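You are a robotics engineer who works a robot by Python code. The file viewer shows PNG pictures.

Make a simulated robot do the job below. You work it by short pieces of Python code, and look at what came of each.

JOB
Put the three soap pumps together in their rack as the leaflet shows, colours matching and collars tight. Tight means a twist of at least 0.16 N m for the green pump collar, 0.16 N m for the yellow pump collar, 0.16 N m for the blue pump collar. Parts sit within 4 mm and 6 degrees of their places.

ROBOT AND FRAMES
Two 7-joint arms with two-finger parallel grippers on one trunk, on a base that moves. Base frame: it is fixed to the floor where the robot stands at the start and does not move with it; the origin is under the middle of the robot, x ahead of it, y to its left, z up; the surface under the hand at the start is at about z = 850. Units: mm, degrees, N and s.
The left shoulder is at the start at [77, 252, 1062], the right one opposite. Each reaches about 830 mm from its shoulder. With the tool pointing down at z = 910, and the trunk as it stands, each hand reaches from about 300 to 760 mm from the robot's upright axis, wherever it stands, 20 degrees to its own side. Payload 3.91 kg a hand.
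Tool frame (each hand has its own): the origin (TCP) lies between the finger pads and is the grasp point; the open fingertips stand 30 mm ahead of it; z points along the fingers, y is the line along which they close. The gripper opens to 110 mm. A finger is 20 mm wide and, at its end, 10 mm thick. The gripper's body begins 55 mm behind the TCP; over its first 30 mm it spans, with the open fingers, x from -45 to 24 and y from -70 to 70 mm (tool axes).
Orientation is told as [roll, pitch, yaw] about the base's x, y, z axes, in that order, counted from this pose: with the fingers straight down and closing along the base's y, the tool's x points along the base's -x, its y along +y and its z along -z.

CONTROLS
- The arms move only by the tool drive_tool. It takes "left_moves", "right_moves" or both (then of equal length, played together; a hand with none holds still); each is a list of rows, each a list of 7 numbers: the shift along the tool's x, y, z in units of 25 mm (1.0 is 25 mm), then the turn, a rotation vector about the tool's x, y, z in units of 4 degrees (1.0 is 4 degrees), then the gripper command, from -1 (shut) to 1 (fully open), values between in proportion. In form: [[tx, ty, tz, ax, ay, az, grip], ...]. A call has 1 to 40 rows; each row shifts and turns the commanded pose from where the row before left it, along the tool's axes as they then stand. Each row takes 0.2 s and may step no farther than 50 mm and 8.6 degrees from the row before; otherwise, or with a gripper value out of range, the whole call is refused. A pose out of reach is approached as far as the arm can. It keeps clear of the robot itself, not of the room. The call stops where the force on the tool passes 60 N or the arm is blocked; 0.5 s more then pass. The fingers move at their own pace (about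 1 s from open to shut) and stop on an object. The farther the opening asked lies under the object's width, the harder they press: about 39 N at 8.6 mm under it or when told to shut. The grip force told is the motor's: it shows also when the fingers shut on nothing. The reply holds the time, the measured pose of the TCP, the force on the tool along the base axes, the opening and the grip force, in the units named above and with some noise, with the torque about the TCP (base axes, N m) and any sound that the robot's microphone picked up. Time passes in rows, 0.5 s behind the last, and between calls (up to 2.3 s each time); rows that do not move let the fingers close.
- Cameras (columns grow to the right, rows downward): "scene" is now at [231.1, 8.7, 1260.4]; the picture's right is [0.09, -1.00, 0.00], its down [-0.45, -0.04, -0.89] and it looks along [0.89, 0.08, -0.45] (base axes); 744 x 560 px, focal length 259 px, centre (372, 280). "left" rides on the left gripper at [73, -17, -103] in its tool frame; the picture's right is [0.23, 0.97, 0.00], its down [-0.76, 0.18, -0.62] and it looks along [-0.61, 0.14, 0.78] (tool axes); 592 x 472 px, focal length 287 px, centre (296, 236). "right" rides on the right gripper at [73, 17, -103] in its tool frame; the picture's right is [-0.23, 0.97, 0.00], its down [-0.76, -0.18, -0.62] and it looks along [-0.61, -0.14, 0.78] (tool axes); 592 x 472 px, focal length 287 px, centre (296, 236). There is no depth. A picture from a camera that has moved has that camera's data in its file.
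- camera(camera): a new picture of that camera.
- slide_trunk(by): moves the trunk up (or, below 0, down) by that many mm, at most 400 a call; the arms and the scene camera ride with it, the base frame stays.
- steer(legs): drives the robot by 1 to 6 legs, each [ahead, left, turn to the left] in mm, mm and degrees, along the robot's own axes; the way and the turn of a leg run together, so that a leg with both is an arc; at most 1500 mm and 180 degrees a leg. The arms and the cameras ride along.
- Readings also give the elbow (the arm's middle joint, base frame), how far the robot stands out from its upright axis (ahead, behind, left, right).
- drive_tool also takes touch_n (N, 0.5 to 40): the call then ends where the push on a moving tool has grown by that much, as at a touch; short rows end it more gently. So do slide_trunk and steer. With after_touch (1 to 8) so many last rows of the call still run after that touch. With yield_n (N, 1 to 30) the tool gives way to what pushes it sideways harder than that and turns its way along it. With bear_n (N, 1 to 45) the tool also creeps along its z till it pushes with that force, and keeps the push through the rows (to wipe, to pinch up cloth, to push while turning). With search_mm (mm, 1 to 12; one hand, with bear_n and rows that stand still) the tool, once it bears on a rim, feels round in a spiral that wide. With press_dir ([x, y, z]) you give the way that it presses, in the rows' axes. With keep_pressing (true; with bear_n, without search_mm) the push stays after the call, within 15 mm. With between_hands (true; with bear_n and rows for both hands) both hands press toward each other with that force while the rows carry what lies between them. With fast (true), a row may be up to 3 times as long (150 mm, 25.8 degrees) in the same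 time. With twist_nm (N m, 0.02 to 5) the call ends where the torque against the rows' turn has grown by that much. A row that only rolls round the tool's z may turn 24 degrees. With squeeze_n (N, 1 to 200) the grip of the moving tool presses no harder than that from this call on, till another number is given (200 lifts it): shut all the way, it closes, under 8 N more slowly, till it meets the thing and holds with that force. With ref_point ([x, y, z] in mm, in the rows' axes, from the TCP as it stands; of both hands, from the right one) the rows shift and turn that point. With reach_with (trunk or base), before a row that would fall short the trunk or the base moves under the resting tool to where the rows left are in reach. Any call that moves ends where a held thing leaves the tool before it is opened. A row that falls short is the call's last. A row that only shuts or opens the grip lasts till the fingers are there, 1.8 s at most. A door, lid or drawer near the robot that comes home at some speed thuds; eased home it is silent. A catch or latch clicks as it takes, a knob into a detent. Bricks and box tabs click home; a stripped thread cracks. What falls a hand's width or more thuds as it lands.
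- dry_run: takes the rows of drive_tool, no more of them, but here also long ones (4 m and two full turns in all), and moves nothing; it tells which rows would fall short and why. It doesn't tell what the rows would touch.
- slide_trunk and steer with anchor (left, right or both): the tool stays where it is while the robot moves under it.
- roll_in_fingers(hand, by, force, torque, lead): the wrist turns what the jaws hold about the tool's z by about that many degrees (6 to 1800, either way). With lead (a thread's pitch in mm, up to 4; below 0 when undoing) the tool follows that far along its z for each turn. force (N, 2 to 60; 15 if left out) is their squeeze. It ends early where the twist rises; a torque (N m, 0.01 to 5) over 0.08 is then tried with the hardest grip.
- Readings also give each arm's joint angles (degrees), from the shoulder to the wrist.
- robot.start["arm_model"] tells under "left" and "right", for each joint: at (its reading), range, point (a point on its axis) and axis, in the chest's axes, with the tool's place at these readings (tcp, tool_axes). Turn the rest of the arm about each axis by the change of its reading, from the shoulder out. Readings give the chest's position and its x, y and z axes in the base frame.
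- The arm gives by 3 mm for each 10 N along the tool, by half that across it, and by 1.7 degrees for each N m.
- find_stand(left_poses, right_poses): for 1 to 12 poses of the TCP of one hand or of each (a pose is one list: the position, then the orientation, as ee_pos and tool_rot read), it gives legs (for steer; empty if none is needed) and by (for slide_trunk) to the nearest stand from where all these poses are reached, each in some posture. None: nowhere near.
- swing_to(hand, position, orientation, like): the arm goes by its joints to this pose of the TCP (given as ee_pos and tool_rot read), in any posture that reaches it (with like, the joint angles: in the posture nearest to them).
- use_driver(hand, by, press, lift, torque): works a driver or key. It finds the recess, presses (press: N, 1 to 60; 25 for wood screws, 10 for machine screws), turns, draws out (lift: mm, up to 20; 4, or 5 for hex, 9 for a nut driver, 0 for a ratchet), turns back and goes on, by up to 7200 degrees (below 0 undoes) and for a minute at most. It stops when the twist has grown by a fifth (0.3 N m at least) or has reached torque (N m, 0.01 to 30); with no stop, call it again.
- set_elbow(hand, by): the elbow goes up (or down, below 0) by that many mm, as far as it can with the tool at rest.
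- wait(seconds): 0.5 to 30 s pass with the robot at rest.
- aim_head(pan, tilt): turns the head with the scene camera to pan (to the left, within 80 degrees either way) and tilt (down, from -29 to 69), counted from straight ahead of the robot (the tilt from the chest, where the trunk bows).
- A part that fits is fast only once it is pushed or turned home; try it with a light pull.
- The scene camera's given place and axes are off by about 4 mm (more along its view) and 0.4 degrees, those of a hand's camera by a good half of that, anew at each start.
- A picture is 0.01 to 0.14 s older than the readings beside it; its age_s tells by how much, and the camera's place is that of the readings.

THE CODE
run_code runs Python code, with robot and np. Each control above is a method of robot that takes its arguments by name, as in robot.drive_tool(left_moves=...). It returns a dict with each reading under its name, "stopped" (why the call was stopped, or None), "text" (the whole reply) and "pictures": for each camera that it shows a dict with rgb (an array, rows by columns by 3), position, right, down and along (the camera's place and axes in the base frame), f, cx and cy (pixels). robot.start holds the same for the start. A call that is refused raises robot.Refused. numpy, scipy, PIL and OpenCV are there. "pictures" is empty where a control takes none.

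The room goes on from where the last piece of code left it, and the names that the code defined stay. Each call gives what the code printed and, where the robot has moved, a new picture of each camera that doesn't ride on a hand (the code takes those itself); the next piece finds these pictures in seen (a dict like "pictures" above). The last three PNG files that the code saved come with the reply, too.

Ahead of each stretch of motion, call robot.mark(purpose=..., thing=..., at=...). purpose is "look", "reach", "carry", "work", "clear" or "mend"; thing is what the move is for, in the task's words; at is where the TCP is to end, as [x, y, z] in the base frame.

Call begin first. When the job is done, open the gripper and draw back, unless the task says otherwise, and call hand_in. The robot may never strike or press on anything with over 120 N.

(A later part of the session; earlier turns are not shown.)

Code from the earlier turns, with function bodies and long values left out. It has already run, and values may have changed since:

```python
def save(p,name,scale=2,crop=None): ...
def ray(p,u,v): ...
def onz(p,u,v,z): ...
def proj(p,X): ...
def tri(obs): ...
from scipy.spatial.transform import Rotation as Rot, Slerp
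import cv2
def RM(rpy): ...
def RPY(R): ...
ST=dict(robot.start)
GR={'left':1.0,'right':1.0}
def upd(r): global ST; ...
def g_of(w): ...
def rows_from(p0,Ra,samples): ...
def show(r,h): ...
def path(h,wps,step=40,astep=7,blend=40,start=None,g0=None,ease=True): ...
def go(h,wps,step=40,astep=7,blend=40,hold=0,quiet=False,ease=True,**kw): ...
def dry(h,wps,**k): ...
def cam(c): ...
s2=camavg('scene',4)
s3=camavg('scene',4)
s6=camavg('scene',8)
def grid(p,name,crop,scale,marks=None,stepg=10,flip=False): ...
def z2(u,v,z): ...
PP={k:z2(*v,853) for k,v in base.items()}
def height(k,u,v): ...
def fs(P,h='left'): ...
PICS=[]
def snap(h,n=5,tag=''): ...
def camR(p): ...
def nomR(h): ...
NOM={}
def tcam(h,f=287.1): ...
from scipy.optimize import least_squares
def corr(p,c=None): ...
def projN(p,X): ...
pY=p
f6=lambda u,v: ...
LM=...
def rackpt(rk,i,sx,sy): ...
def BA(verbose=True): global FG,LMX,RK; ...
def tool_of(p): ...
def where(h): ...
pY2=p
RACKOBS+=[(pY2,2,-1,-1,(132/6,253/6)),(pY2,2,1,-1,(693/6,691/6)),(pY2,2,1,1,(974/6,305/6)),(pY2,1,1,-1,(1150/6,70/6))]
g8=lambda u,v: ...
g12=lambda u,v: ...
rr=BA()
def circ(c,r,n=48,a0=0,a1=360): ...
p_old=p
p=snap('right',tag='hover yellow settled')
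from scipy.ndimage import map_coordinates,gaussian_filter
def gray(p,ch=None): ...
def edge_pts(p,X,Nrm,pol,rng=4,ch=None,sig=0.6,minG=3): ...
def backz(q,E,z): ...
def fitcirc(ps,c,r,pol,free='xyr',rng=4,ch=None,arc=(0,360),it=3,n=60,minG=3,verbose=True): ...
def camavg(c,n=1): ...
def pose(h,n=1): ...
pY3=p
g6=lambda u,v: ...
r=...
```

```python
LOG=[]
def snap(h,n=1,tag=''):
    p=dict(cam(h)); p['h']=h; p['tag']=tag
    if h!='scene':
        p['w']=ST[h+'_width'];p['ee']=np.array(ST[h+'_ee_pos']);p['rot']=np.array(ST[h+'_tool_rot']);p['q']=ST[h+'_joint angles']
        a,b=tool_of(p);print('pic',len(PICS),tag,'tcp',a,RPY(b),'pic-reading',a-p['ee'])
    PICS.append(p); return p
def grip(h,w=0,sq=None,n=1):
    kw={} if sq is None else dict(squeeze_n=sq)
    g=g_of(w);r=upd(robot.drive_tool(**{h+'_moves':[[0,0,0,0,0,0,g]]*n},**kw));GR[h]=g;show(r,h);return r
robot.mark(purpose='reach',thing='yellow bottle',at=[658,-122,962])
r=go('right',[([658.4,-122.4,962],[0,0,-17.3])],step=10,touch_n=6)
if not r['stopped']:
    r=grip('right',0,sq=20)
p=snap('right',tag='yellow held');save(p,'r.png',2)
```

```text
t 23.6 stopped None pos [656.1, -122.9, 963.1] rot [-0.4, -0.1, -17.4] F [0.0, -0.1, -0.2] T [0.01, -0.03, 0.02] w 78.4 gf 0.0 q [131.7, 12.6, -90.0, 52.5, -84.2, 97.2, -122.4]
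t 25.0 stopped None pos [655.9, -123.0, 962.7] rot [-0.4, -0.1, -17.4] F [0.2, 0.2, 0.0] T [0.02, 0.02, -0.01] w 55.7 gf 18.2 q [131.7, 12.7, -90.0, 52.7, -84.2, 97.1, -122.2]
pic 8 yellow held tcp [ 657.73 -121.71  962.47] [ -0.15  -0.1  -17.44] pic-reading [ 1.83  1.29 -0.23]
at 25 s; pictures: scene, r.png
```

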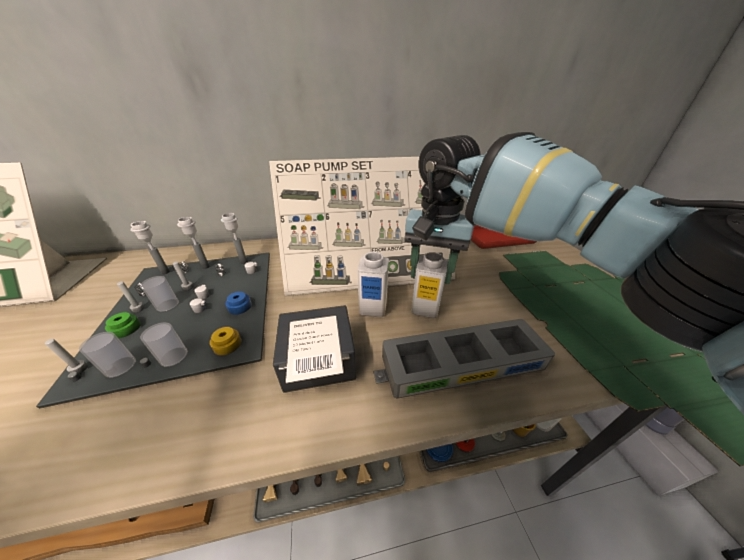

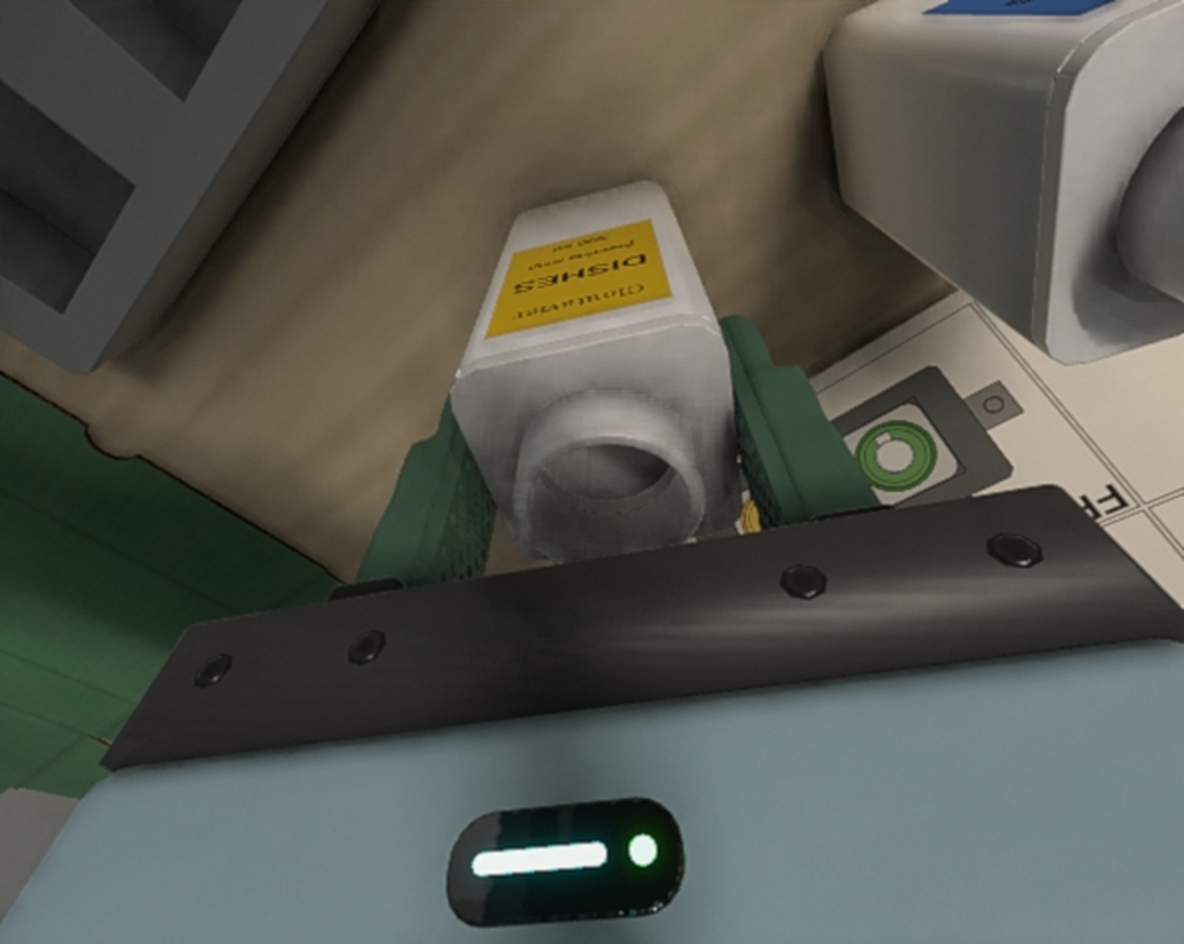

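```python
pY4=p
def subpix(p,c,w=3):
    g=gray(p).astype(np.float32);pt=np.array([[[c[0]-.5,c[1]-.5]]],np.float32)
    cv2.cornerSubPix(g,pt,(w,w),(-1,-1),(3,40,.001));return tuple(pt[0,0]+.5)
for c in ((32,156.5),(67.5,93),(92,50.5)): print(c,subpix(pY4,c,4))
def fromread(p):
    q=dict(p);c,Rc=NOM[p['h']];Rt=RM(p['rot']);q['position']=p['ee']+Rt@c;q['right'],q['down'],q['along']=(Rt@Rc).T;return q
pY['ee']=np.array([630.3,-155.9,1087.0]);pY['rot']=[-0.1,0.2,-9.8]
pY2['ee']=np.array([642.5,-177.8,1010.6]);pY2['rot']=[5,-.9,-17.1]
pY3['ee']=np.array([656.0,-122.3,1017.2]);pY3['rot']=[-.6,.1,-17.1]
for nm,F in (('pic',lambda q:q),('read',fromread)):
    print(nm)
    for (i,sx,sy),cs in {(2,1,-1):[(pY,(162.9,91.9)),(pY2,(693/6,691/6)),(pY4,subpix(pY4,(32,156.5),4))],(2,1,1):[(pY,(205.9,51.9)),(pY2,(974/6,305/6)),(pY4,subpix(pY4,(67.5,93),4))],(1,1,-1):[(pY,(231.6,28.6)),(pY2,(1150/6,70/6)),(pY4,subpix(pY4,(92,50.5),4))]}.items():
        print((i,sx,sy),[onz(corr(F(q)),*c,887)[:2] for q,c in cs], rackpt(RK,i,sx,sy))
    for pp in (pY2,pY3): fitcirc(F(pp),[657,-121.5,982],15.5,+1)
grid(pY4,'a.png',(210,80,400,290),7)
```

```text
(32, 156.5) (np.float32(31.209476), np.float32(157.27725))
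(67.5, 93) (np.float32(68.00753), np.float32(93.0545))
(92, 50.5) (np.float32(91.95688), np.float32(51.341827))
pic
(2, 1, -1) [array([ 568.03, -275.39]), array([ 566.87, -274.96]), array([ 568.33, -273.97])] [ 566.92 -274.06  888.47]
(2, 1, 1) [array([ 557.1 , -218.43]), array([ 555.7, -217.7]), array([ 557.57, -217.15])] [ 556.04 -217.42  888.47]
(1, 1, -1) [array([ 551.66, -188.44]), array([ 550.19, -187.75]), array([ 551.95, -187.42])] [ 550.32 -187.64  888.47]
circle [ 656.69 -121.06  982.     15.97] n [43] mad 0.073
circle [ 658.29 -122.19  982.     15.54] n [60] mad 0.069
read
(2, 1, -1) [array([ 566.89, -272.35]), array([ 567.1 , -275.45]), array([ 566.39, -276.67])] [ 566.92 -274.06  888.47]
(2, 1, 1) [array([ 555.87, -215.41]), array([ 556.  , -218.27]), array([ 555.56, -219.39])] [ 556.04 -217.42  888.47]
(1, 1, -1) [array([ 550.39, -185.42]), array([ 550.53, -188.36]), array([ 549.93, -189.46])] [ 550.32 -187.64  888.47]
circle [ 656.76 -121.87  982.     15.95] n [43] mad 0.072
circle [ 656.63 -121.88  982.     15.52] n [60] mad 0.07
at 25 s; pictures: a.png
```

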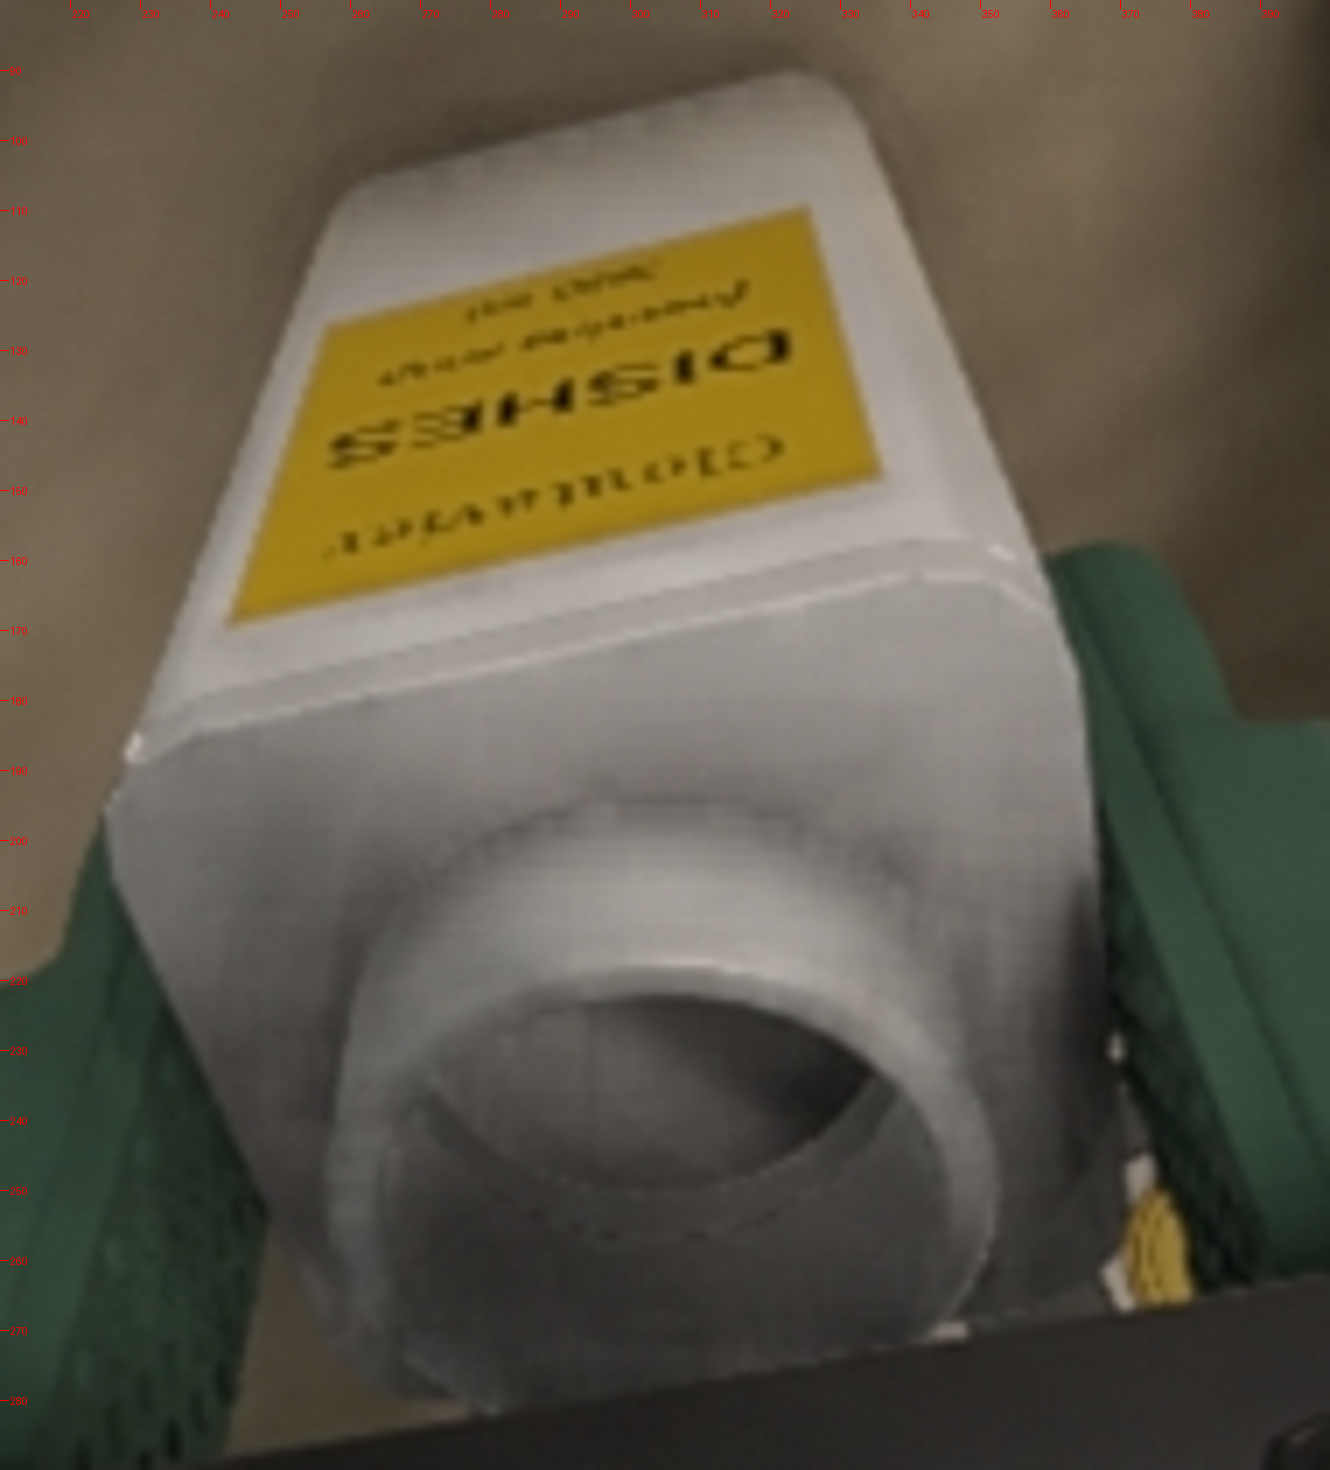

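```python
def useread(p):
    if 'pos0' not in p: p['pos0']=(p['position'],p['right'],p['down'],p['along'])
    q=fromread(p)
    for k in('position','right','down','along'): p[k]=q[k]
    return p
pY['ee']=np.array([630.3,-158.7,1086.9])
for q in (pY,pY2,pY3,pY4): useread(q)
RACKOBS+=[(pY4,2,1,-1,(31.2,157.3)),(pY4,2,1,1,(68.0,93.05)),(pY4,1,1,-1,(91.96,51.3))]
for n,c in dict(Y2tl=g6(944,295),Y2tr=g6(532,397),Y2bl=g6(909,164),Y2br=g6(583,249)).items(): LM[n].append((pY3,c))
rr=BA()
def snap(h,n=1,tag=''):
    p=dict(cam(h)); p['h']=h; p['tag']=tag
    if h!='scene':
        p['w']=ST[h+'_width'];p['ee']=np.array(ST[h+'_ee_pos']);p['rot']=np.array(ST[h+'_tool_rot']);p['q']=ST[h+'_joint angles']
        a,b=tool_of(p);print('pic',len(PICS),tag,'pic-reading',a-p['ee'],RPY(b)-p['rot']);useread(p)
    PICS.append(p); return p
def pose(h): return np.array(ST[h+'_ee_pos'],float),RM(ST[h+'_tool_rot'])
q=corr(pY4);g7=lambda u,v:(210+u/7,80+v/7)
a,Rt=pose('right')
for n,c,z in (('tl',g7(885,478),LMX['Y2tl'][2]),('tr',g7(227,630),LMX['Y2tr'][2]),('bl',g7(808,205),LMX['Y2bl'][2]),('br',g7(327,326),LMX['Y2br'][2])): print(n,z,Rt.T@(onz(q,*c,z)-a))
tgt=rackpt(RK,1,0,0);print(tgt)
robot.mark(purpose='carry',thing='yellow bottle',at=[tgt[0],tgt[1],968])
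r=go('right',[([a[0],a[1],1030],None),([tgt[0],tgt[1],1030],[0,0,RK[2]]),([tgt[0],tgt[1],1010],None)],step=30,astep=5,blend=25,hold=2)
p=snap('right',tag='yellow over pocket');save(p,'r.png',2.5)
```

```text
{'right': array([-2.61,  0.32, -1.54,  0.05, -0.29,  0.38]), 'left': array([-0., -0., -0.,  0.,  0., -0.]), 'scene': array([-0.4 , -0.27,  4.1 , -0.21,  0.64,  0.23])} 
sd [0.25 0.48 1.39 0.06 0.06 0.08 2.5  2.5  2.5  0.25 0.25 0.25 1.75 2.12 1.78 0.23 0.21 0.13 0.71 0.38 0.08 1.15 0.14 0.16 0.15 0.46 0.66] 
rack [ 516.24 -165.05   10.78  890.16   57.7    87.88] fing [ 9.62  1.01 29.96]
rms [np.float64(0.23), np.float64(0.15), np.float64(0.44)]
tl 955.379433200924 [27.64 19.99  7.13]
tr 954.9613087503592 [ 27.31 -19.99   7.83]
bl 899.202745651041 [27.57 20.1  63.31]
br 899.9299310991827 [ 27.7  -19.7   62.86]
[ 516.24 -165.05  890.16]
t 27.7 stopped None pos [516.2, -164.7, 1010.1] rot [0.2, -0.2, 10.9] F [0.1, 0.5, -0.7] T [0.01, 0.0, -0.02] w 55.6 gf 17.9 q [135.5, 35.2, -83.8, 97.3, -77.4, 101.9, -127.0]
pic 9 yellow over pocket pic-reading [-1.52  1.24 -0.02] [ 0.04  0.16 -0.01]
at 28 s; pictures: scene, r.png
```

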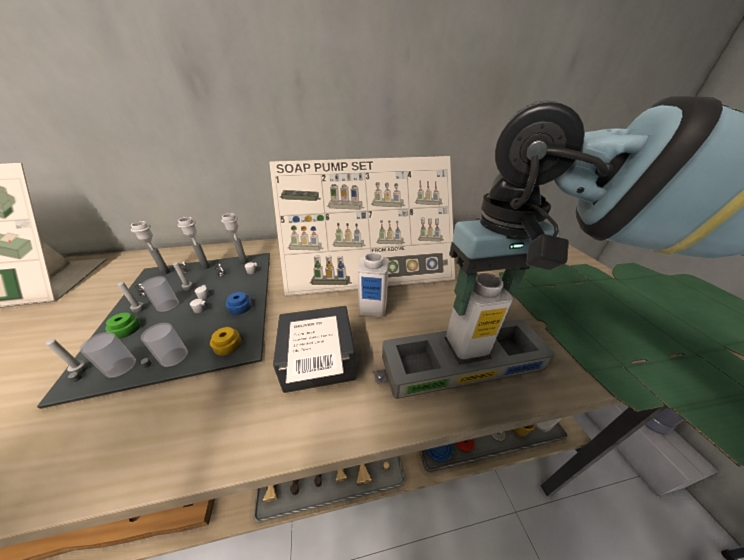

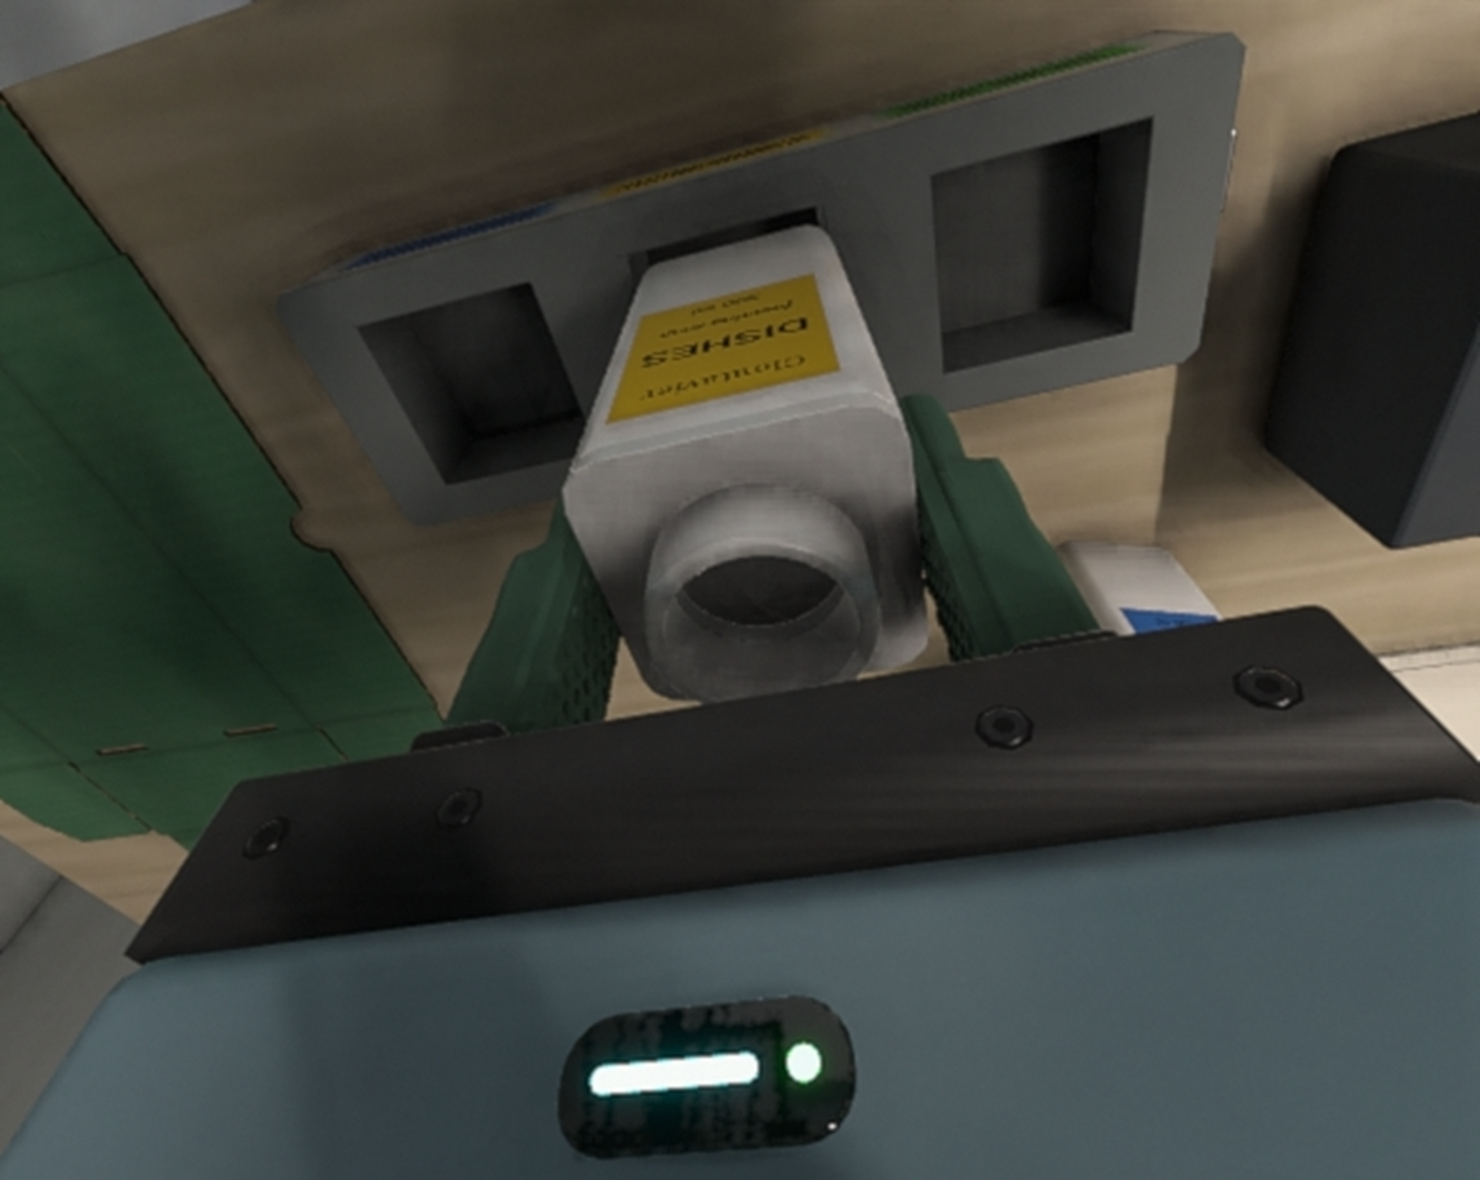

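```python
pY5=p
new=[(pY5,0,-1,1,(461,47)),(pY5,0,-1,-1,(372.5,70.5)),(pY5,0,1,-1,(378,149)),(pY5,0,1,1,(453,132)),(pY5,1,-1,1,(327,82.5)),(pY5,1,-1,-1,(251.5,102)),(pY5,2,-1,1,(212,113)),(pY5,2,-1,-1,(143,131)),(pY5,2,1,-1,(178.5,194))]
new=[(q,i,sx,sy,subpix(q,c,4)) for q,i,sx,sy,c in new]
for q,i,sx,sy,c in new: print(i,sx,sy,np.array(c),proj(corr(q),rackpt(RK,i,sx,sy))-c)
RACKOBS+=new
rr=BA()
print(np.array(rr[0][-9:]).T)
q=corr(pY5);a,Rt=pose('right')
for zt_ in (890,):
    for (qq,i,sx,sy,c) in new: print(i,sx,sy,Rt.T@(onz(q,*c,RK[3])-a))
```

```text
0 -1 1 [461.13  46.71] [ 1.32 -0.18]
0 -1 -1 [372.11  70.55] [ 1.4  -0.57]
0 1 -1 [377.68 149.59] [ 0.7  -0.19]
0 1 1 [452.74 132.26] [0.79 0.3 ]
1 -1 1 [326.04  82.74] [ 3.84 -1.27]
1 -1 -1 [251.04 102.07] [0.41 0.07]
2 -1 1 [211.96 112.89] [ 0.87 -0.57]
2 -1 -1 [142.56 130.89] [ 0.59 -0.2 ]
2 1 -1 [178.37 193.95] [0.74 0.12]
{'right': array([-2.31,  0.03,  0.73,  0.01, -0.35,  0.36]), 'left': array([-0.,  0.,  0.,  0.,  0.,  0.]), 'scene': array([ 0.61,  0.21,  6.55, -0.24,  0.61,  0.23])} 
sd [0.2  0.5  0.93 0.05 0.05 0.07 2.5  2.5  2.5  0.25 0.25 0.25 1.64 2.11 1.36 0.23 0.19 0.13 0.42 0.21 0.06 0.9  0.1  0.11 0.13 0.27 0.74] 
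rack [ 517.55 -165.67   10.77  888.47   57.51   87.73] fing [ 9.47  0.23 29.64]
rms [np.float64(0.43), np.float64(0.15), np.float64(0.5)]
[[ 0.23  0.51 -0.05 -0.11  2.87 -0.31  0.12  0.11  0.25]
 [ 0.11 -0.34 -0.16  0.37 -1.01  0.26 -0.37 -0.07  0.05]]
0 -1 1 [ 27.87 114.77 121.93]
0 -1 -1 [ 27.78  57.05 121.73]
0 1 -1 [-29.76  57.3  121.93]
0 1 1 [-29.46 114.84 122.13]
1 -1 1 [ 27.82  25.13 121.62]
1 -1 -1 [ 28.22 -30.05 121.42]
2 -1 1 [ 27.95 -60.73 121.32]
2 -1 -1 [  28.27 -118.17  121.12]
2 1 -1 [ -29.12 -118.38  121.32]
at 28 s; pictures: none, as the robot has not moved
```

```python
RACKOBS=[o for o in RACKOBS if not(o[0] is pY5 and o[1:4]==(1,-1,1))]
rr=BA()
q4=corr(pY4);a4,R4=pY4['ee'],RM(pY4['rot'])
lab=np.array([R4.T@(onz(q4,*c,z)-a4) for c,z in ((g7(885,478),LMX['Y2tl'][2]),(g7(227,630),LMX['Y2tr'][2]),(g7(808,205),LMX['Y2bl'][2]),(g7(327,326),LMX['Y2br'][2]))]);print(lab)
q=corr(pY5);a,Rt=pose('right')
est=np.mean([onz(q,*c,RK[3])-(rackpt(RK,i,sx,sy)-rackpt(RK,1,0,0)) for (qq,i,sx,sy,c) in RACKOBS if qq is pY5],0);print('pocket',est,Rt.T@(est-a))
bot=np.array([lab[:,0].mean()-28.2,lab[:,1].mean(),0]);print('bottle in tool',bot)
Rg=RM([0,0,RK[2]]);T=est-Rg@bot;print(T)
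r=go('right',[([T[0],T[1],1005],Rg),([T[0],T[1],955],None)],step=5,blend=1,ease=False,touch_n=5)
print(r['text'])
```

```text
{'right': array([-2.37,  0.08,  0.48,  0.02, -0.34,  0.37]), 'left': array([-0.,  0., -0.,  0.,  0., -0.]), 'scene': array([ 0.53,  0.18,  6.17, -0.23,  0.6 ,  0.23])} 
sd [0.19 0.49 0.94 0.05 0.05 0.07 2.5  2.5  2.5  0.25 0.25 0.25 1.65 2.1  1.37 0.23 0.19 0.13 0.43 0.21 0.06 0.9  0.1  0.11 0.13 0.28 0.73] 
rack [ 517.4  -165.59   10.76  888.62   57.57   87.74] fing [ 9.49  0.31 29.66]
rms [np.float64(0.26), np.float64(0.15), np.float64(0.49)]
[[ 26.64  19.85   8.52]
 [ 26.33 -20.     9.16]
 [ 26.53  19.91  64.63]
 [ 26.67 -19.79  64.15]]
pocket [ 517.44 -165.72  888.62] [ -0.6   -1.66 121.48]
bottle in tool [-1.66 -0.01  0.  ]
[ 515.81 -166.02  888.62]
t 30.4 stopped stopped in row 11 (right hand): the force on the tool changed by as much as was asked; the commanded pose now lies on the row's line, as far along as the tool got pos [516.3, -166.2, 967.9] rot [0.2, -0.2, 10.9] F [0.0, 0.6, -0.5] T [-0.02, 0.0, 0.02] w 55.6 gf 17.5 q [132.3, 36.8, -86.4, 100.1, -80.4, 97.7, -126.6]
time: 30.4
left_ee_pos: [327.7, 349.5, 1079.9]
left_tool_rot: [0.0, 0.0, 0.2]
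left_contact_force: [0.4, 0.0, 1.0]
left_torque: [0.02, -0.01, -0.02]
left_width: 110.1
left_grasp_force: 0.0
left_joint angles: [31.2, 112.5, 33.0, 126.8, 127.3, -99.2, 46.9]
left_elbow: [104.7, 554.8, 1204.1]
right_ee_pos: [516.3, -166.2, 967.9]
right_tool_rot: [0.2, -0.2, 10.9]
right_contact_force: [0.0, 0.6, -0.5]
right_torque: [-0.02, 0.0, 0.02]
right_width: 55.6
right_grasp_force: 17.5
right_joint angles: [132.3, 36.8, -86.4, 100.1, -80.4, 97.7, -126.6]
right_elbow: [356.9, -428.9, 1109.0]
right joints allow a turn about the tool's z of: [300.0, -40.0]
trunk travel left (down, up): [-323.0, 191.0]
robot x, y, heading: [-2.9, -3.0, -0.0]
stands out: [565.0, 312.0, 632.0, 494.0]
chest position: [60.0, -0.2, 1071.3]
chest axes: [[0.8449, 0.0, -0.5349], [0.0, 1.0, 0.0], [0.5349, 0.0, 0.8449]]
head pan, tilt: [0.0, 35.9]
stops so far: 1, the hardest at 65 N
stopped in row 11 (right hand): the force on the tool changed by as much as was asked; the commanded pose now lies on the row's line, as far along as the tool got
at 30 s; pictures: scene
```

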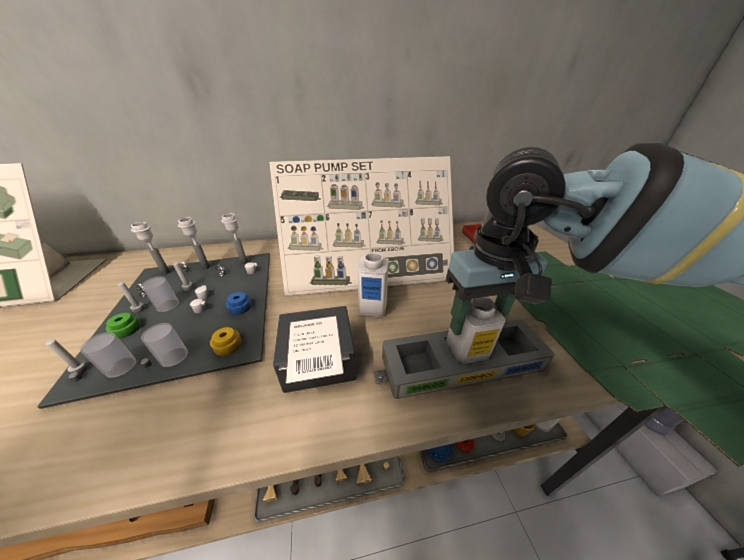

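```python
L=(LMX['Btl']+LMX['Bbl'])/2;Rr=(LMX['Btr']+LMX['Bbr'])/2
yawB=np.degrees(np.arctan2(Rr[0]-L[0],L[1]-Rr[1]));cB=(L+Rr)/2+28*np.array([np.cos(np.radians(yawB)),np.sin(np.radians(yawB)),0]);print(yawB,cB)
fitcirc(pY,[660,-8,982],15.5,+1)
a,_=pose('right')
d=dry('right',[([a[0],a[1],1040],None),([cB[0],cB[1],1040],[0,0,yawB]),([cB[0],cB[1],962],None)])
```

```text
-8.127952434562886 [659.47  -8.47 926.3 ]
circle [659.47  -8.89 982.    15.64] n [60] mad 0.135
11 right hand would fall short: row 8 (row 8: the arm would meet the robot's body; short by 7.0 mm and 1.0 degrees; another posture of the arm reaches the last pose; with reach_with the robot looks for a place from which the rows are in reach)
at 30 s; pictures: scene
```

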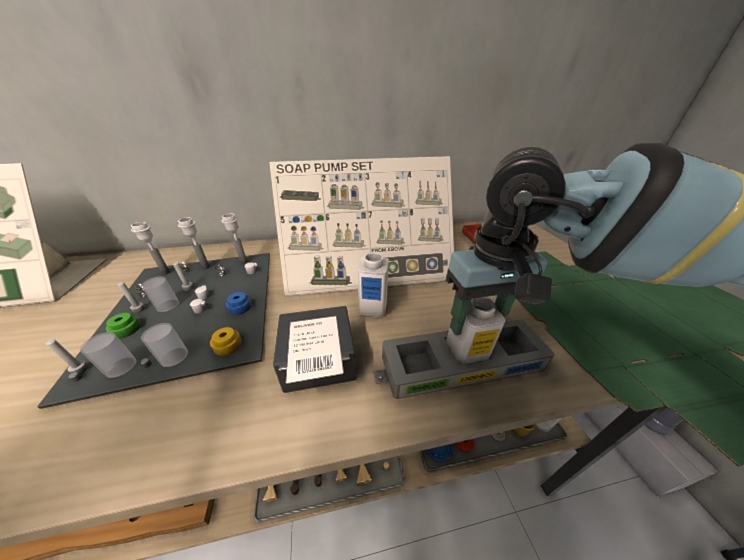

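```python
print('blue lid',tri([(corr(s6),440.5,452),(corr(s3),335.5,398)]))
print('red lid',tri([(corr(s6),464,445),(corr(s3),353,378.5)]))
print('peg',tri([(corr(s6),386.5,466),(corr(s3),298.5,447),(corr(s2),487,533)]))
print('leg foot',onz(corr(s6),547,494,0),onz(corr(s3),421,373,0))
for x in (700,800,850,900,950,1000,1050):
    print(x,end=' ');fs([[x,-100,980,0,0,0]],'right')
for x in (800,900,950,1000,1050):
    print(x,end=' ');fs([[x,150,980,0,0,0]],'left')
fs([[659.5,-8.6,z,0,0,-8] for z in (962,1040)]+[[534,-252,z,0,0,11] for z in (967,1040)],'right')
```

```text
blue lid (array([ 514.9 , -187.3 ,  477.39]), [array([ 0.6, -1.3]), array([0. , 1.3])])
red lid (array([ 567.53, -285.39,  385.55]), [array([ 0.7, -1.6]), array([-0. ,  1.5])])
peg (array([520.64, -47.21, 358.49]), [array([-0.4, -0. ]), array([ 0. , -0.4]), array([0.1, 0.5])])
leg foot [ 540.64 -675.71    0.  ] [ 537.95 -674.44    0.  ]
700 legs: [[150.0, 0.0, 0.0]]
by: 0.0
800 legs: [[225.0, 75.0, 0.0]]
by: 0.0
850 legs: [[225.0, 0.0, 0.0], [0.0, 0.0, 15.0]]
by: 0.0
900 legs: [[225.0, 0.0, 0.0], [0.0, 0.0, 30.0]]
by: 0.0
950 legs: [[225.0, -75.0, 0.0], [0.0, 0.0, 60.0]]
by: 100.0
1000 legs: [[225.0, -75.0, 0.0], [0.0, 0.0, 60.0]]
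by: 100.0
1050 legs: [[225.0, -75.0, 0.0], [0.0, 0.0, 60.0]]
by: 100.0
800 legs: [[225.0, -75.0, 0.0]]
by: 0.0
900 legs: [[225.0, -150.0, 0.0], [0.0, 0.0, -30.0]]
by: 0.0
950 legs: [[225.0, 0.0, 0.0], [0.0, 0.0, -30.0]]
by: 100.0
1000 legs: [[225.0, 0.0, 0.0], [0.0, 0.0, -30.0]]
by: 100.0
1050 legs: None
by: None
legs: [[150.0, 75.0, 0.0]]
by: 0.0
at 30 s; pictures: scene
```

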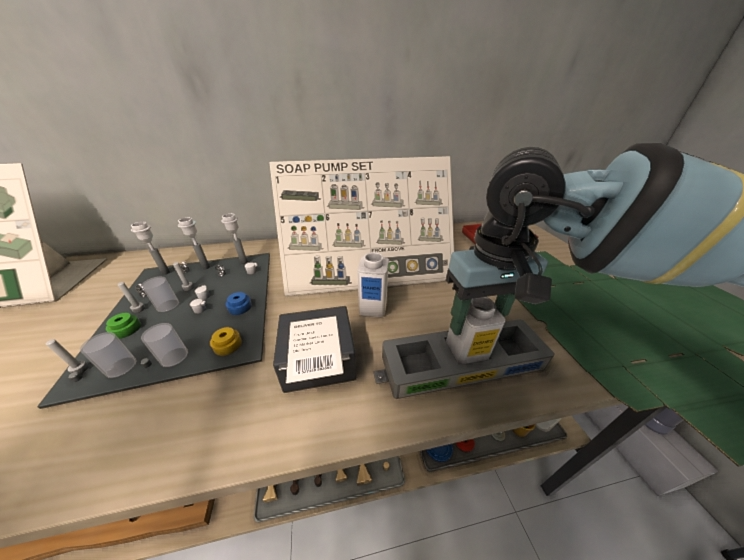

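```python
AM=robot.start['arm_model']
def fk(h,q):
    m=AM[h];R=np.eye(3);t=np.zeros(3);pts=[];axs=[]
    for qi,a0,P,ax in zip(q,m['at'],m['point'],m['axis']):
        P=np.array(P);ax=np.array(ax)/np.linalg.norm(ax)
        pts.append(R@P+t);axs.append(R@ax)
        Rj=Rot.from_rotvec(ax*np.radians(qi-a0)).as_matrix()
        t=R@(P-Rj@P)+t;R=R@Rj
    return R@np.array(m['tcp'])+t,R@np.array(m['tool_axes']).T,np.array(pts),np.array(axs)
Cp=np.array(ST['chest position']);Cr=np.array(ST['chest axes']).T
for h in('left','right'):
    t,R,pts,ax=fk(h,ST[h+'_joint angles']);print(Cp+Cr@t,RPY(Cr@R),ST[h+'_ee_pos'],Cp+Cr@pts[3],ST[h+'_elbow'])
print(np.linalg.norm(pts[3]-pts[1]),np.linalg.norm(pts[5]-pts[3]),np.linalg.norm(t-pts[5]))
def ik(h,P,R,q0,it=40):
    q=np.array(q0,float);rg=np.array(AM[h]['range']);mid=rg.mean(1);half=(rg[:,1]-rg[:,0])/2
    for k in range(it):
        t,Rq,pts,ax=fk(h,q)
        e=np.r_[(P-t)/300,Rot.from_matrix(R@Rq.T).as_rotvec()]
        J=np.vstack([np.cross(ax,t-pts).T/300,ax.T])
        Ji=J.T@np.linalg.inv(J@J.T+1e-3*np.eye(6))
        u=(q-mid)/half
        dq=Ji@e+(np.eye(7)-Ji@J)@(-.25*u**7*90/half)*(k<it-8)
        dq*=min(1,.4/np.abs(dq).max());q=np.clip(q+np.degrees(dq),rg[:,0],rg[:,1])
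    t,Rq,_,_=fk(h,q)
    return q,np.linalg.norm(P-t),np.min(np.minimum(q-rg[:,0],rg[:,1]-q))
def chest(x,y,hd,dz=0):
    Rz=Rot.from_euler('z',hd,degrees=True).as_matrix();return np.array([x,y,0])+Rz@(Cp+[3,3,dz]),Rz@Cr
TG={k:(*PP[k][:2],z) for k,z in dict(body1=1000,body3=1000,stem1=930,spring1=890,spring2=890,capA=920,capB=920,colY=890,colB=890,head3=890).items()}
TG.update(body1up=(*PP['body1'][:2],1085),Glow=(501,-79,1000),Ghigh=(501,-79,1140),Blow=(534,-252,1000),Bhigh=(534,-252,1140))
def evalstand(x,y,hd,dz=0,yaw=None):
    P0,R0c=chest(x,y,hd,dz);out=[]
    for k,X in TG.items():
        yw=hd if yaw is None else yaw
        q,e,m=ik('left',R0c.T@(np.array(X)-P0),R0c.T@RM([0,0,yw]),[100,60,75,90,90,-100,100])
        print('%8s'%k,q.round(),round(e,1),round(m))
evalstand(170,100,-45,0)
```

```text
[ 327.65  350.03 1079.75] [-0.04 -0.01  0.03] [327.7, 349.5, 1079.9] [ 104.88  553.05 1202.49] [104.7, 554.8, 1204.1]
[ 515.77 -166.32  969.07] [ 0.2  -0.16 10.82] [516.3, -166.2, 967.9] [ 356.7  -427.61 1111.66] [356.9, -428.9, 1109.0]
334.17058244223847 308.7257599863302 190.0927405485039
   body1 [100. 126. -65.  81. 102. -98. -42.] 0.0 17
   body3 [ -33.   77.   95.   93.   86. -115.  -11.] 12.2 0
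   stem1 [ 140.   57.   56.   91.  164. -115.  172.] 289.6 0
 spring1 [ 115.   42.   87.  106.  -87.  -99. -147.] 0.0 16
 spring2 [ 113.   37.   84.   91.  -82. -102. -126.] 0.0 13
    capA [  99.   47.   65.  109.  164. -115.  172.] 288.9 0
    capB [  -8.   39.  112.  144.  137. -115.   30.] 121.8 0
    colY [ -45.   40.   91.  144.   96. -102.   24.] 92.1 0
    colB [ -40.   54.   85.  142.   91. -104.   16.] 0.0 2
   head3 [ -32.   67.   77.  112.   85. -103.   -0.] 0.0 12
 body1up [  80.  130.  -52.   72.  114. -101.  -47.] 0.0 14
    Glow [140.  34. -83. 127. 112. -94.  95.] 0.0 17
   Ghigh [ 154.   30.  -76.  110.  128. -106.   89.] 0.0 9
    Blow [139.  12. -89.  86. 106. -95.  75.] 0.0 20
   Bhigh [ 154.    7.  -89.   69.  118. -105.   66.] 0.0 10
at 30 s; pictures: none, as the robot has not moved
```

```python
SEEDS=[[31,112,33,127,127,-99,47],[140,30,-85,100,105,-95,80],[100,90,-55,100,105,-95,20],[0,80,60,120,100,-100,0]]
def best(P0,R0c,X,yw,h='left'):
    b=None
    for sd in SEEDS:
        q,e,m=ik(h,R0c.T@(np.array(X)-P0),R0c.T@RM([0,0,yw]),sd,30)
        sc=min(m,q[1]-0,q[3]-20) if e<1 else -e
        if b is None or sc>b[0]: b=(sc,q)
    return b
def evalstand(x,y,hd,dz=0,v=False):
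    P0,R0c=chest(x,y,hd,dz);out=[]
    sh=P0+R0c@[20,252,0]
    for k,X in TG.items():
        yw=np.degrees(np.arctan2(X[1]-sh[1],X[0]-sh[0]))-20
        sc,q=best(P0,R0c,X,yw);out.append(sc)
        if v: print('%8s'%k,q.round(),round(sc),'yaw',round(yw))
    print((x,y,hd,dz),'sh',sh.round(),np.round(out).astype(int))
print(list(TG))
for st in [(170,100,-45,0),(170,100,-45,100),(170,100,-45,190),(150,150,-60,100),(150,150,-60,190),(200,0,-20,100),(200,0,-20,190),(200,-50,-10,100),(180,50,-35,150),(120,100,-45,150),(200,-80,10,100)]: evalstand(*st)
```

```text
['body1', 'body3', 'stem1', 'spring1', 'spring2', 'capA', 'capB', 'colY', 'colB', 'head3', 'body1up', 'Glow', 'Ghigh', 'Blow', 'Bhigh']
(170, 100, -45, 0) sh [ 407.  224. 1061.] [ 18  21   2  14  24 -11 -62 -94   2  32  16  17   9  12   7]
(170, 100, -45, 100) sh [ 407.  224. 1161.] [ 21  33   0  22  28 -13 -72 -94   4  34  18  12  18  13  11]
(170, 100, -45, 190) sh [ 407.  224. 1251.] [ 25  39   9  26  38   4 -31 -31  12  40  21  13  14  13  13]
(150, 150, -60, 100) sh [ 411.  208. 1161.] [ 13  21 -14  21  21   0 -62 -91   4  23   6   9  15  27  17]
(150, 150, -60, 190) sh [ 411.  208. 1251.] [ 20  24   0  19  26   2 -23 -30  12  34  14  10  11  30  23]
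(200, 0, -20, 100) sh [ 362.  212. 1161.] [ 21  34  15  40  42   4 -30 -43  13  40  12  14  18  -7  -7]
(200, 0, -20, 190) sh [ 362.  212. 1251.] [36 36 20 48 49 10  1  2 20 50 22 14 15 -7 -7]
(200, -50, -10, 100) sh [ 323.  187. 1161.] [ 33  23  20  40  36  12   3   1  23  36  26  13  16 -10 -10]
(180, 50, -35, 150) sh [ 392.  213. 1211.] [ 34  33  12  28  43   3 -36 -47  11  41  30  11  16   6   6]
(120, 100, -45, 150) sh [ 357.  224. 1211.] [ 31  36   9  25  41   5 -18 -16  17  47  28  16  20  17  15]
(200, -80, 10, 100) sh [ 234.  185. 1161.] [-31  -9  33  35 -22  25  18  17  34  31 -43   2   3 -37 -30]
at 30 s; pictures: none, as the robot has not moved
```

```python
a,_=pose('right')
park=[330,-370,1090]
wps=[([a[0],a[1],1065],None,g_of(72)),(park,[0,0,0],g_of(72))]
dry('right',wps)
robot.mark(purpose='clear',thing='yellow bottle',at=park)
grip('right',72,sq=200)
r=go('right',wps,step=35,blend=30)
robot.mark(purpose='reach',thing='blue bottle',at=[659.5,-8.6,962])
r=upd(robot.slide_trunk(by=165));print(r['text'])
```

```text
11 right hand would fall short: row 11 (row 11: joint 1, 6 at its end (1 is at the shoulder); short by 4.0 mm and 0.0 degrees; another posture of the arm reaches the last pose; with reach_with the robot looks for a place from which the rows are in reach)
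t 31.0 stopped None pos [516.2, -166.1, 967.8] rot [0.1, -0.1, 10.3] F [0.2, 0.3, -0.6] T [-0.02, 0.03, 0.0] w 71.3 gf 0.1 q [132.3, 36.8, -86.4, 100.2, -80.4, 97.7, -126.1]
t 34.2 stopped None pos [330.5, -365.6, 1089.1] rot [-0.2, 0.2, 0.3] F [0.1, 0.1, -0.5] T [-0.03, -0.01, -0.01] w 71.3 gf 0.0 q [167.3, 76.9, -94.5, 123.8, -57.5, 115.9, -126.2]
time: 36.8
left_ee_pos: [329.4, 350.2, 1244.0]
left_tool_rot: [0.0, 0.1, 0.1]
left_contact_force: [0.9, -0.1, 0.2]
left_torque: [-0.02, 0.0, 0.0]
left_width: 110.1
left_grasp_force: 0.0
left_joint angles: [10.2, 125.9, 22.8, 119.3, 129.4, -86.3, 36.6]
left_elbow: [69.9, 513.9, 1436.3]
right_ee_pos: [332.3, -370.2, 1254.7]
right_tool_rot: [-0.1, 0.1, 0.3]
right_contact_force: [0.6, -0.1, 0.5]
right_torque: [0.02, 0.04, 0.03]
right_width: 71.3
right_grasp_force: 0.0
right_joint angles: [136.8, 72.4, -87.7, 116.2, -64.5, 115.1, -130.7]
right_elbow: [134.5, -561.6, 1304.4]
trunk travel left (down, up): [-488.0, 26.0]
robot x, y, heading: [-2.8, -3.0, -0.0]
stands out: [385.0, 280.0, 596.0, 629.0]
chest position: [7.1, -1.0, 1237.3]
chest axes: [[0.9705, 0.0, -0.2411], [0.0, 1.0, 0.0], [0.2411, 0.0, 0.9705]]
head pan, tilt: [0.0, 36.0]
stops so far: 1, the hardest at 65 N
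at 37 s; pictures: scene
```

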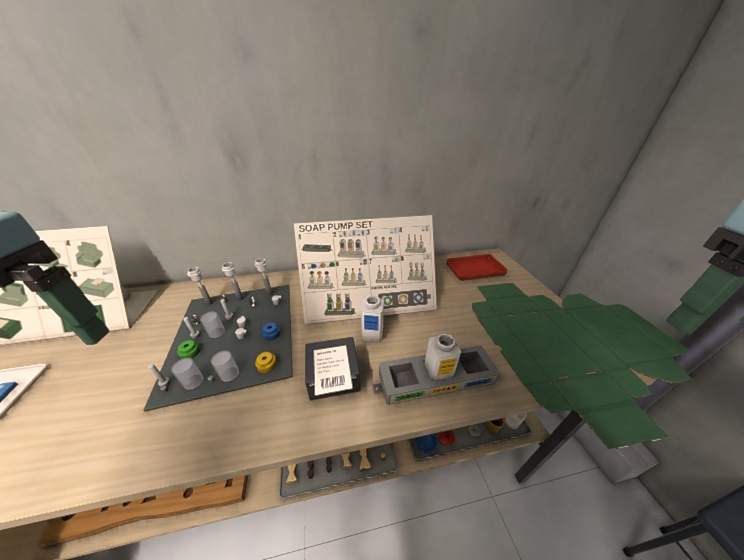

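```python
s8=snap('scene',tag='trunk up')
Cp=np.array(ST['chest position']);Cr=np.array(ST['chest axes']).T
TG['look']=(930,300,1100);TG['bluebottle']=(660,-8,962)
print(list(TG))
for st in [(150,70,-45),(130,60,-45),(110,100,-55),(170,30,-38),(130,100,-55),(100,70,-50)]: evalstand(*st)
evalstand(140,60,-45,v=True)
save(s8,'a.png',4,(120,200,560,420))
```

```text
['body1', 'body3', 'stem1', 'spring1', 'spring2', 'capA', 'capB', 'colY', 'colB', 'head3', 'body1up', 'Glow', 'Ghigh', 'Blow', 'Bhigh', 'look', 'bluebottle']
(150, 70, -45, 0) sh [ 350.  229. 1232.] [33 37  9 26 41  7 -5  0 20 51 29 18 20 16 15 29 30]
(130, 60, -45, 0) sh [ 330.  219. 1232.] [37 35 11 29 41 10  3  4 24 52 27 18 21 19 18 29 32]
(110, 100, -55, 0) sh [ 335.  222. 1232.] [27 40  5 20 28  9  2  3 23 44 24 18 21 28 24 23 31]
(170, 30, -38, 0) sh [ 350.  212. 1232.] [39 34 14 32 47  9  1  1 21 53 27 15 17 12 11 32 28]
(130, 100, -55, 0) sh [ 355.  222. 1232.] [23 37  5 20 30  7 -4  0 19 41 20 16 19 27 25 15 28]
(100, 70, -50, 0) sh [ 314.  211. 1232.] [36 36 10 26 33 11  6  7 28 50 27 19 21 26 25 17 34]
   body1 [ 86. 112. -92.  67. 104. -75.  14.] 35 yaw 16
   body3 [ 78.  98. -76.  79.  96. -79.  21.] 36 yaw -5
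   stem1 [-50.  10.  78. 125.  65. -99.  41.] 10 yaw 41
 spring1 [  87.  120. -114.   87.  103.  -52.   27.] 27 yaw 21
 spring2 [  80.  101. -106.   66.  114.  -56.   12.] 41 yaw 11
    capA [-49.  10.  70. 135.  61. -99.  46.] 9 yaw 33
    capB [-49.  21.  59. 142.  59. -98.  50.] 2 yaw 17
    colY [-43.  39.  39. 142.  53. -94.  50.] 2 yaw -6
    colB [-35.  51.  42. 122.  62. -91.  41.] 22 yaw -7
   head3 [ 71.  96. -89.  89.  94. -59.  30.] 51 yaw -7
 body1up [ 79. 114. -75.  67. 102. -87.  14.] 28 yaw 16
    Glow [ 97.  43. -90. 127.  83. -89.  47.] 17 yaw -82
   Ghigh [119.  43. -88. 124. 106. -94.  46.] 20 yaw -82
    Blow [ 99.  18. -90.  86.  86. -88.  25.] 18 yaw -88
   Bhigh [117.  18. -92.  83. 102. -93.  23.] 18 yaw -88
    look [-27. 108.  26.  54. 111. -85.   6.] 30 yaw -12
bluebottle [ 101.   63. -100.  114.   83.  -79.   41.] 30 yaw -55
(140, 60, -45, 0) sh [ 340.  219. 1232.] [35 36 10 27 41  9  2  2 22 51 28 17 20 18 18 30 30]
at 37 s; pictures: a.png
```

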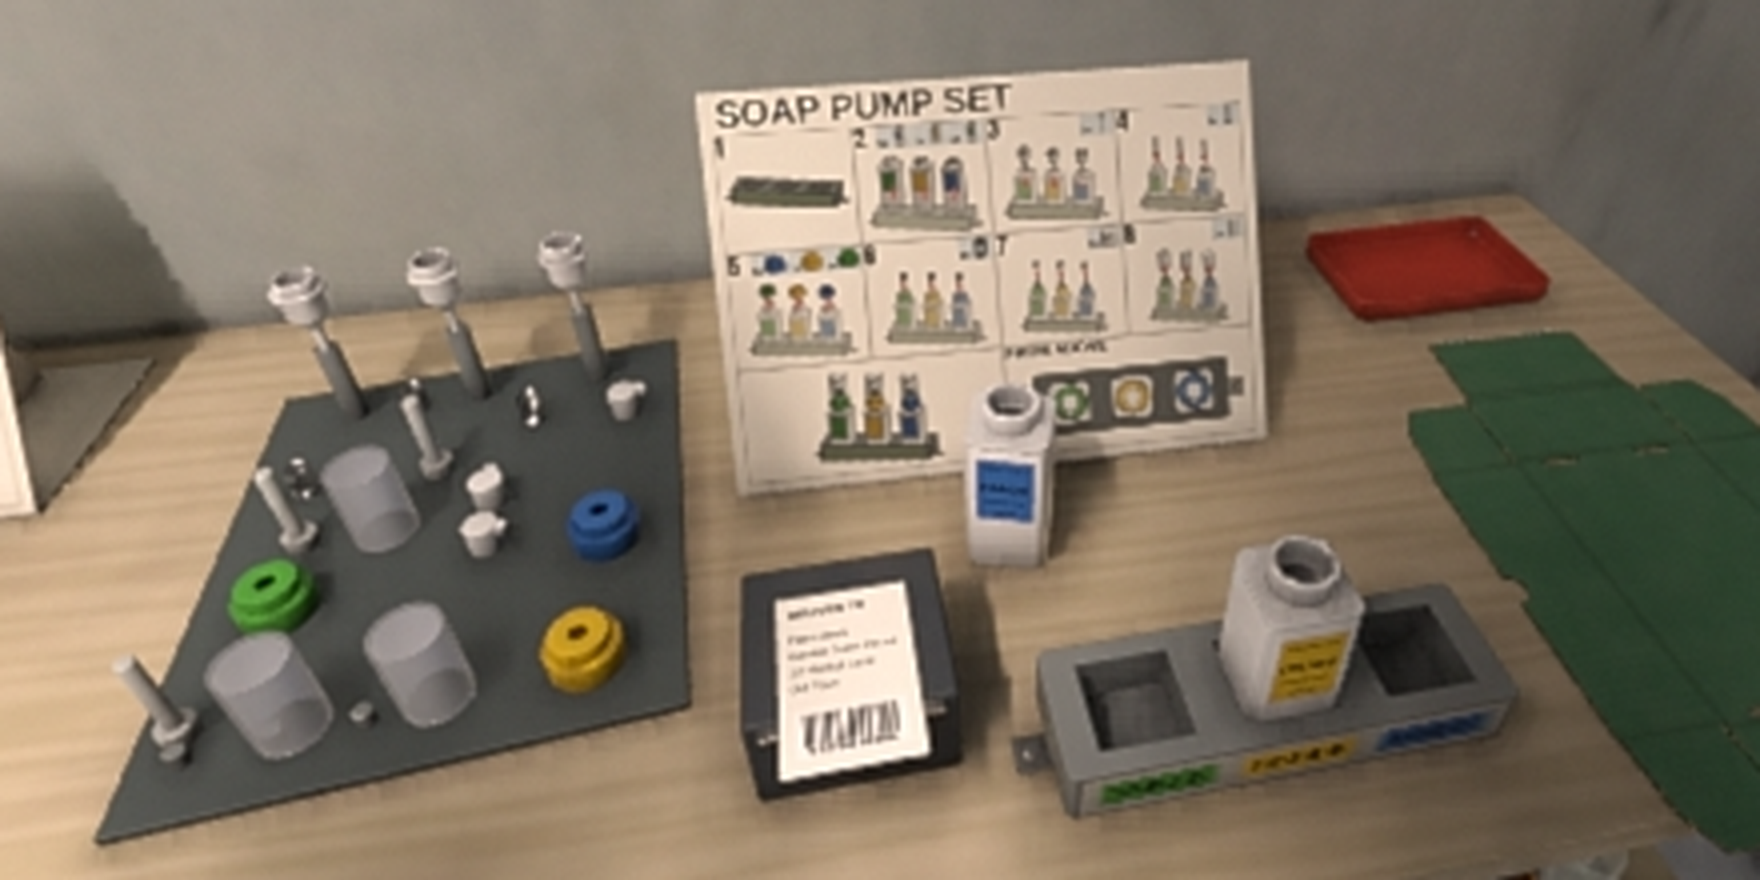

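```python
r=upd(robot.steer(legs=[[69,94,-46]]));print(r['text'])
s9=snap('scene',tag='stand, head ahead');save(s9,'a.png',2)
r=upd(robot.aim_head(pan=48,tilt=45))
```

```text
time: 39.8
left_ee_pos: [572.6, 83.8, 1246.4]
left_tool_rot: [0.0, 0.0, -44.0]
left_contact_force: [-0.2, -0.7, 0.5]
left_torque: [-0.01, -0.03, -0.02]
left_width: 110.1
left_grasp_force: 0.0
left_joint angles: [10.5, 125.8, 22.8, 119.4, 129.4, -86.4, 36.6]
left_elbow: [498.6, 380.5, 1434.3]
right_ee_pos: [74.8, -437.0, 1255.6]
right_tool_rot: [-0.1, 0.0, -43.6]
right_contact_force: [-0.3, -0.2, 1.0]
right_torque: [-0.01, -0.01, -0.02]
right_width: 71.3
right_grasp_force: 0.1
right_joint angles: [136.9, 72.5, -87.7, 116.2, -64.5, 115.1, -130.7]
right_elbow: [-200.2, -432.0, 1304.2]
trunk travel left (down, up): [-486.0, 28.0]
robot x, y, heading: [95.3, 58.0, -44.0]
stands out: [383.0, 280.0, 597.0, 629.0]
chest position: [98.9, 55.4, 1237.3]
chest axes: [[0.6982, -0.6744, -0.2404], [0.6947, 0.7193, 0.0], [0.1729, -0.167, 0.9707]]
head pan, tilt: [0.0, 35.9]
stops so far: 1, the hardest at 65 N
at 41 s; pictures: scene, a.png
```

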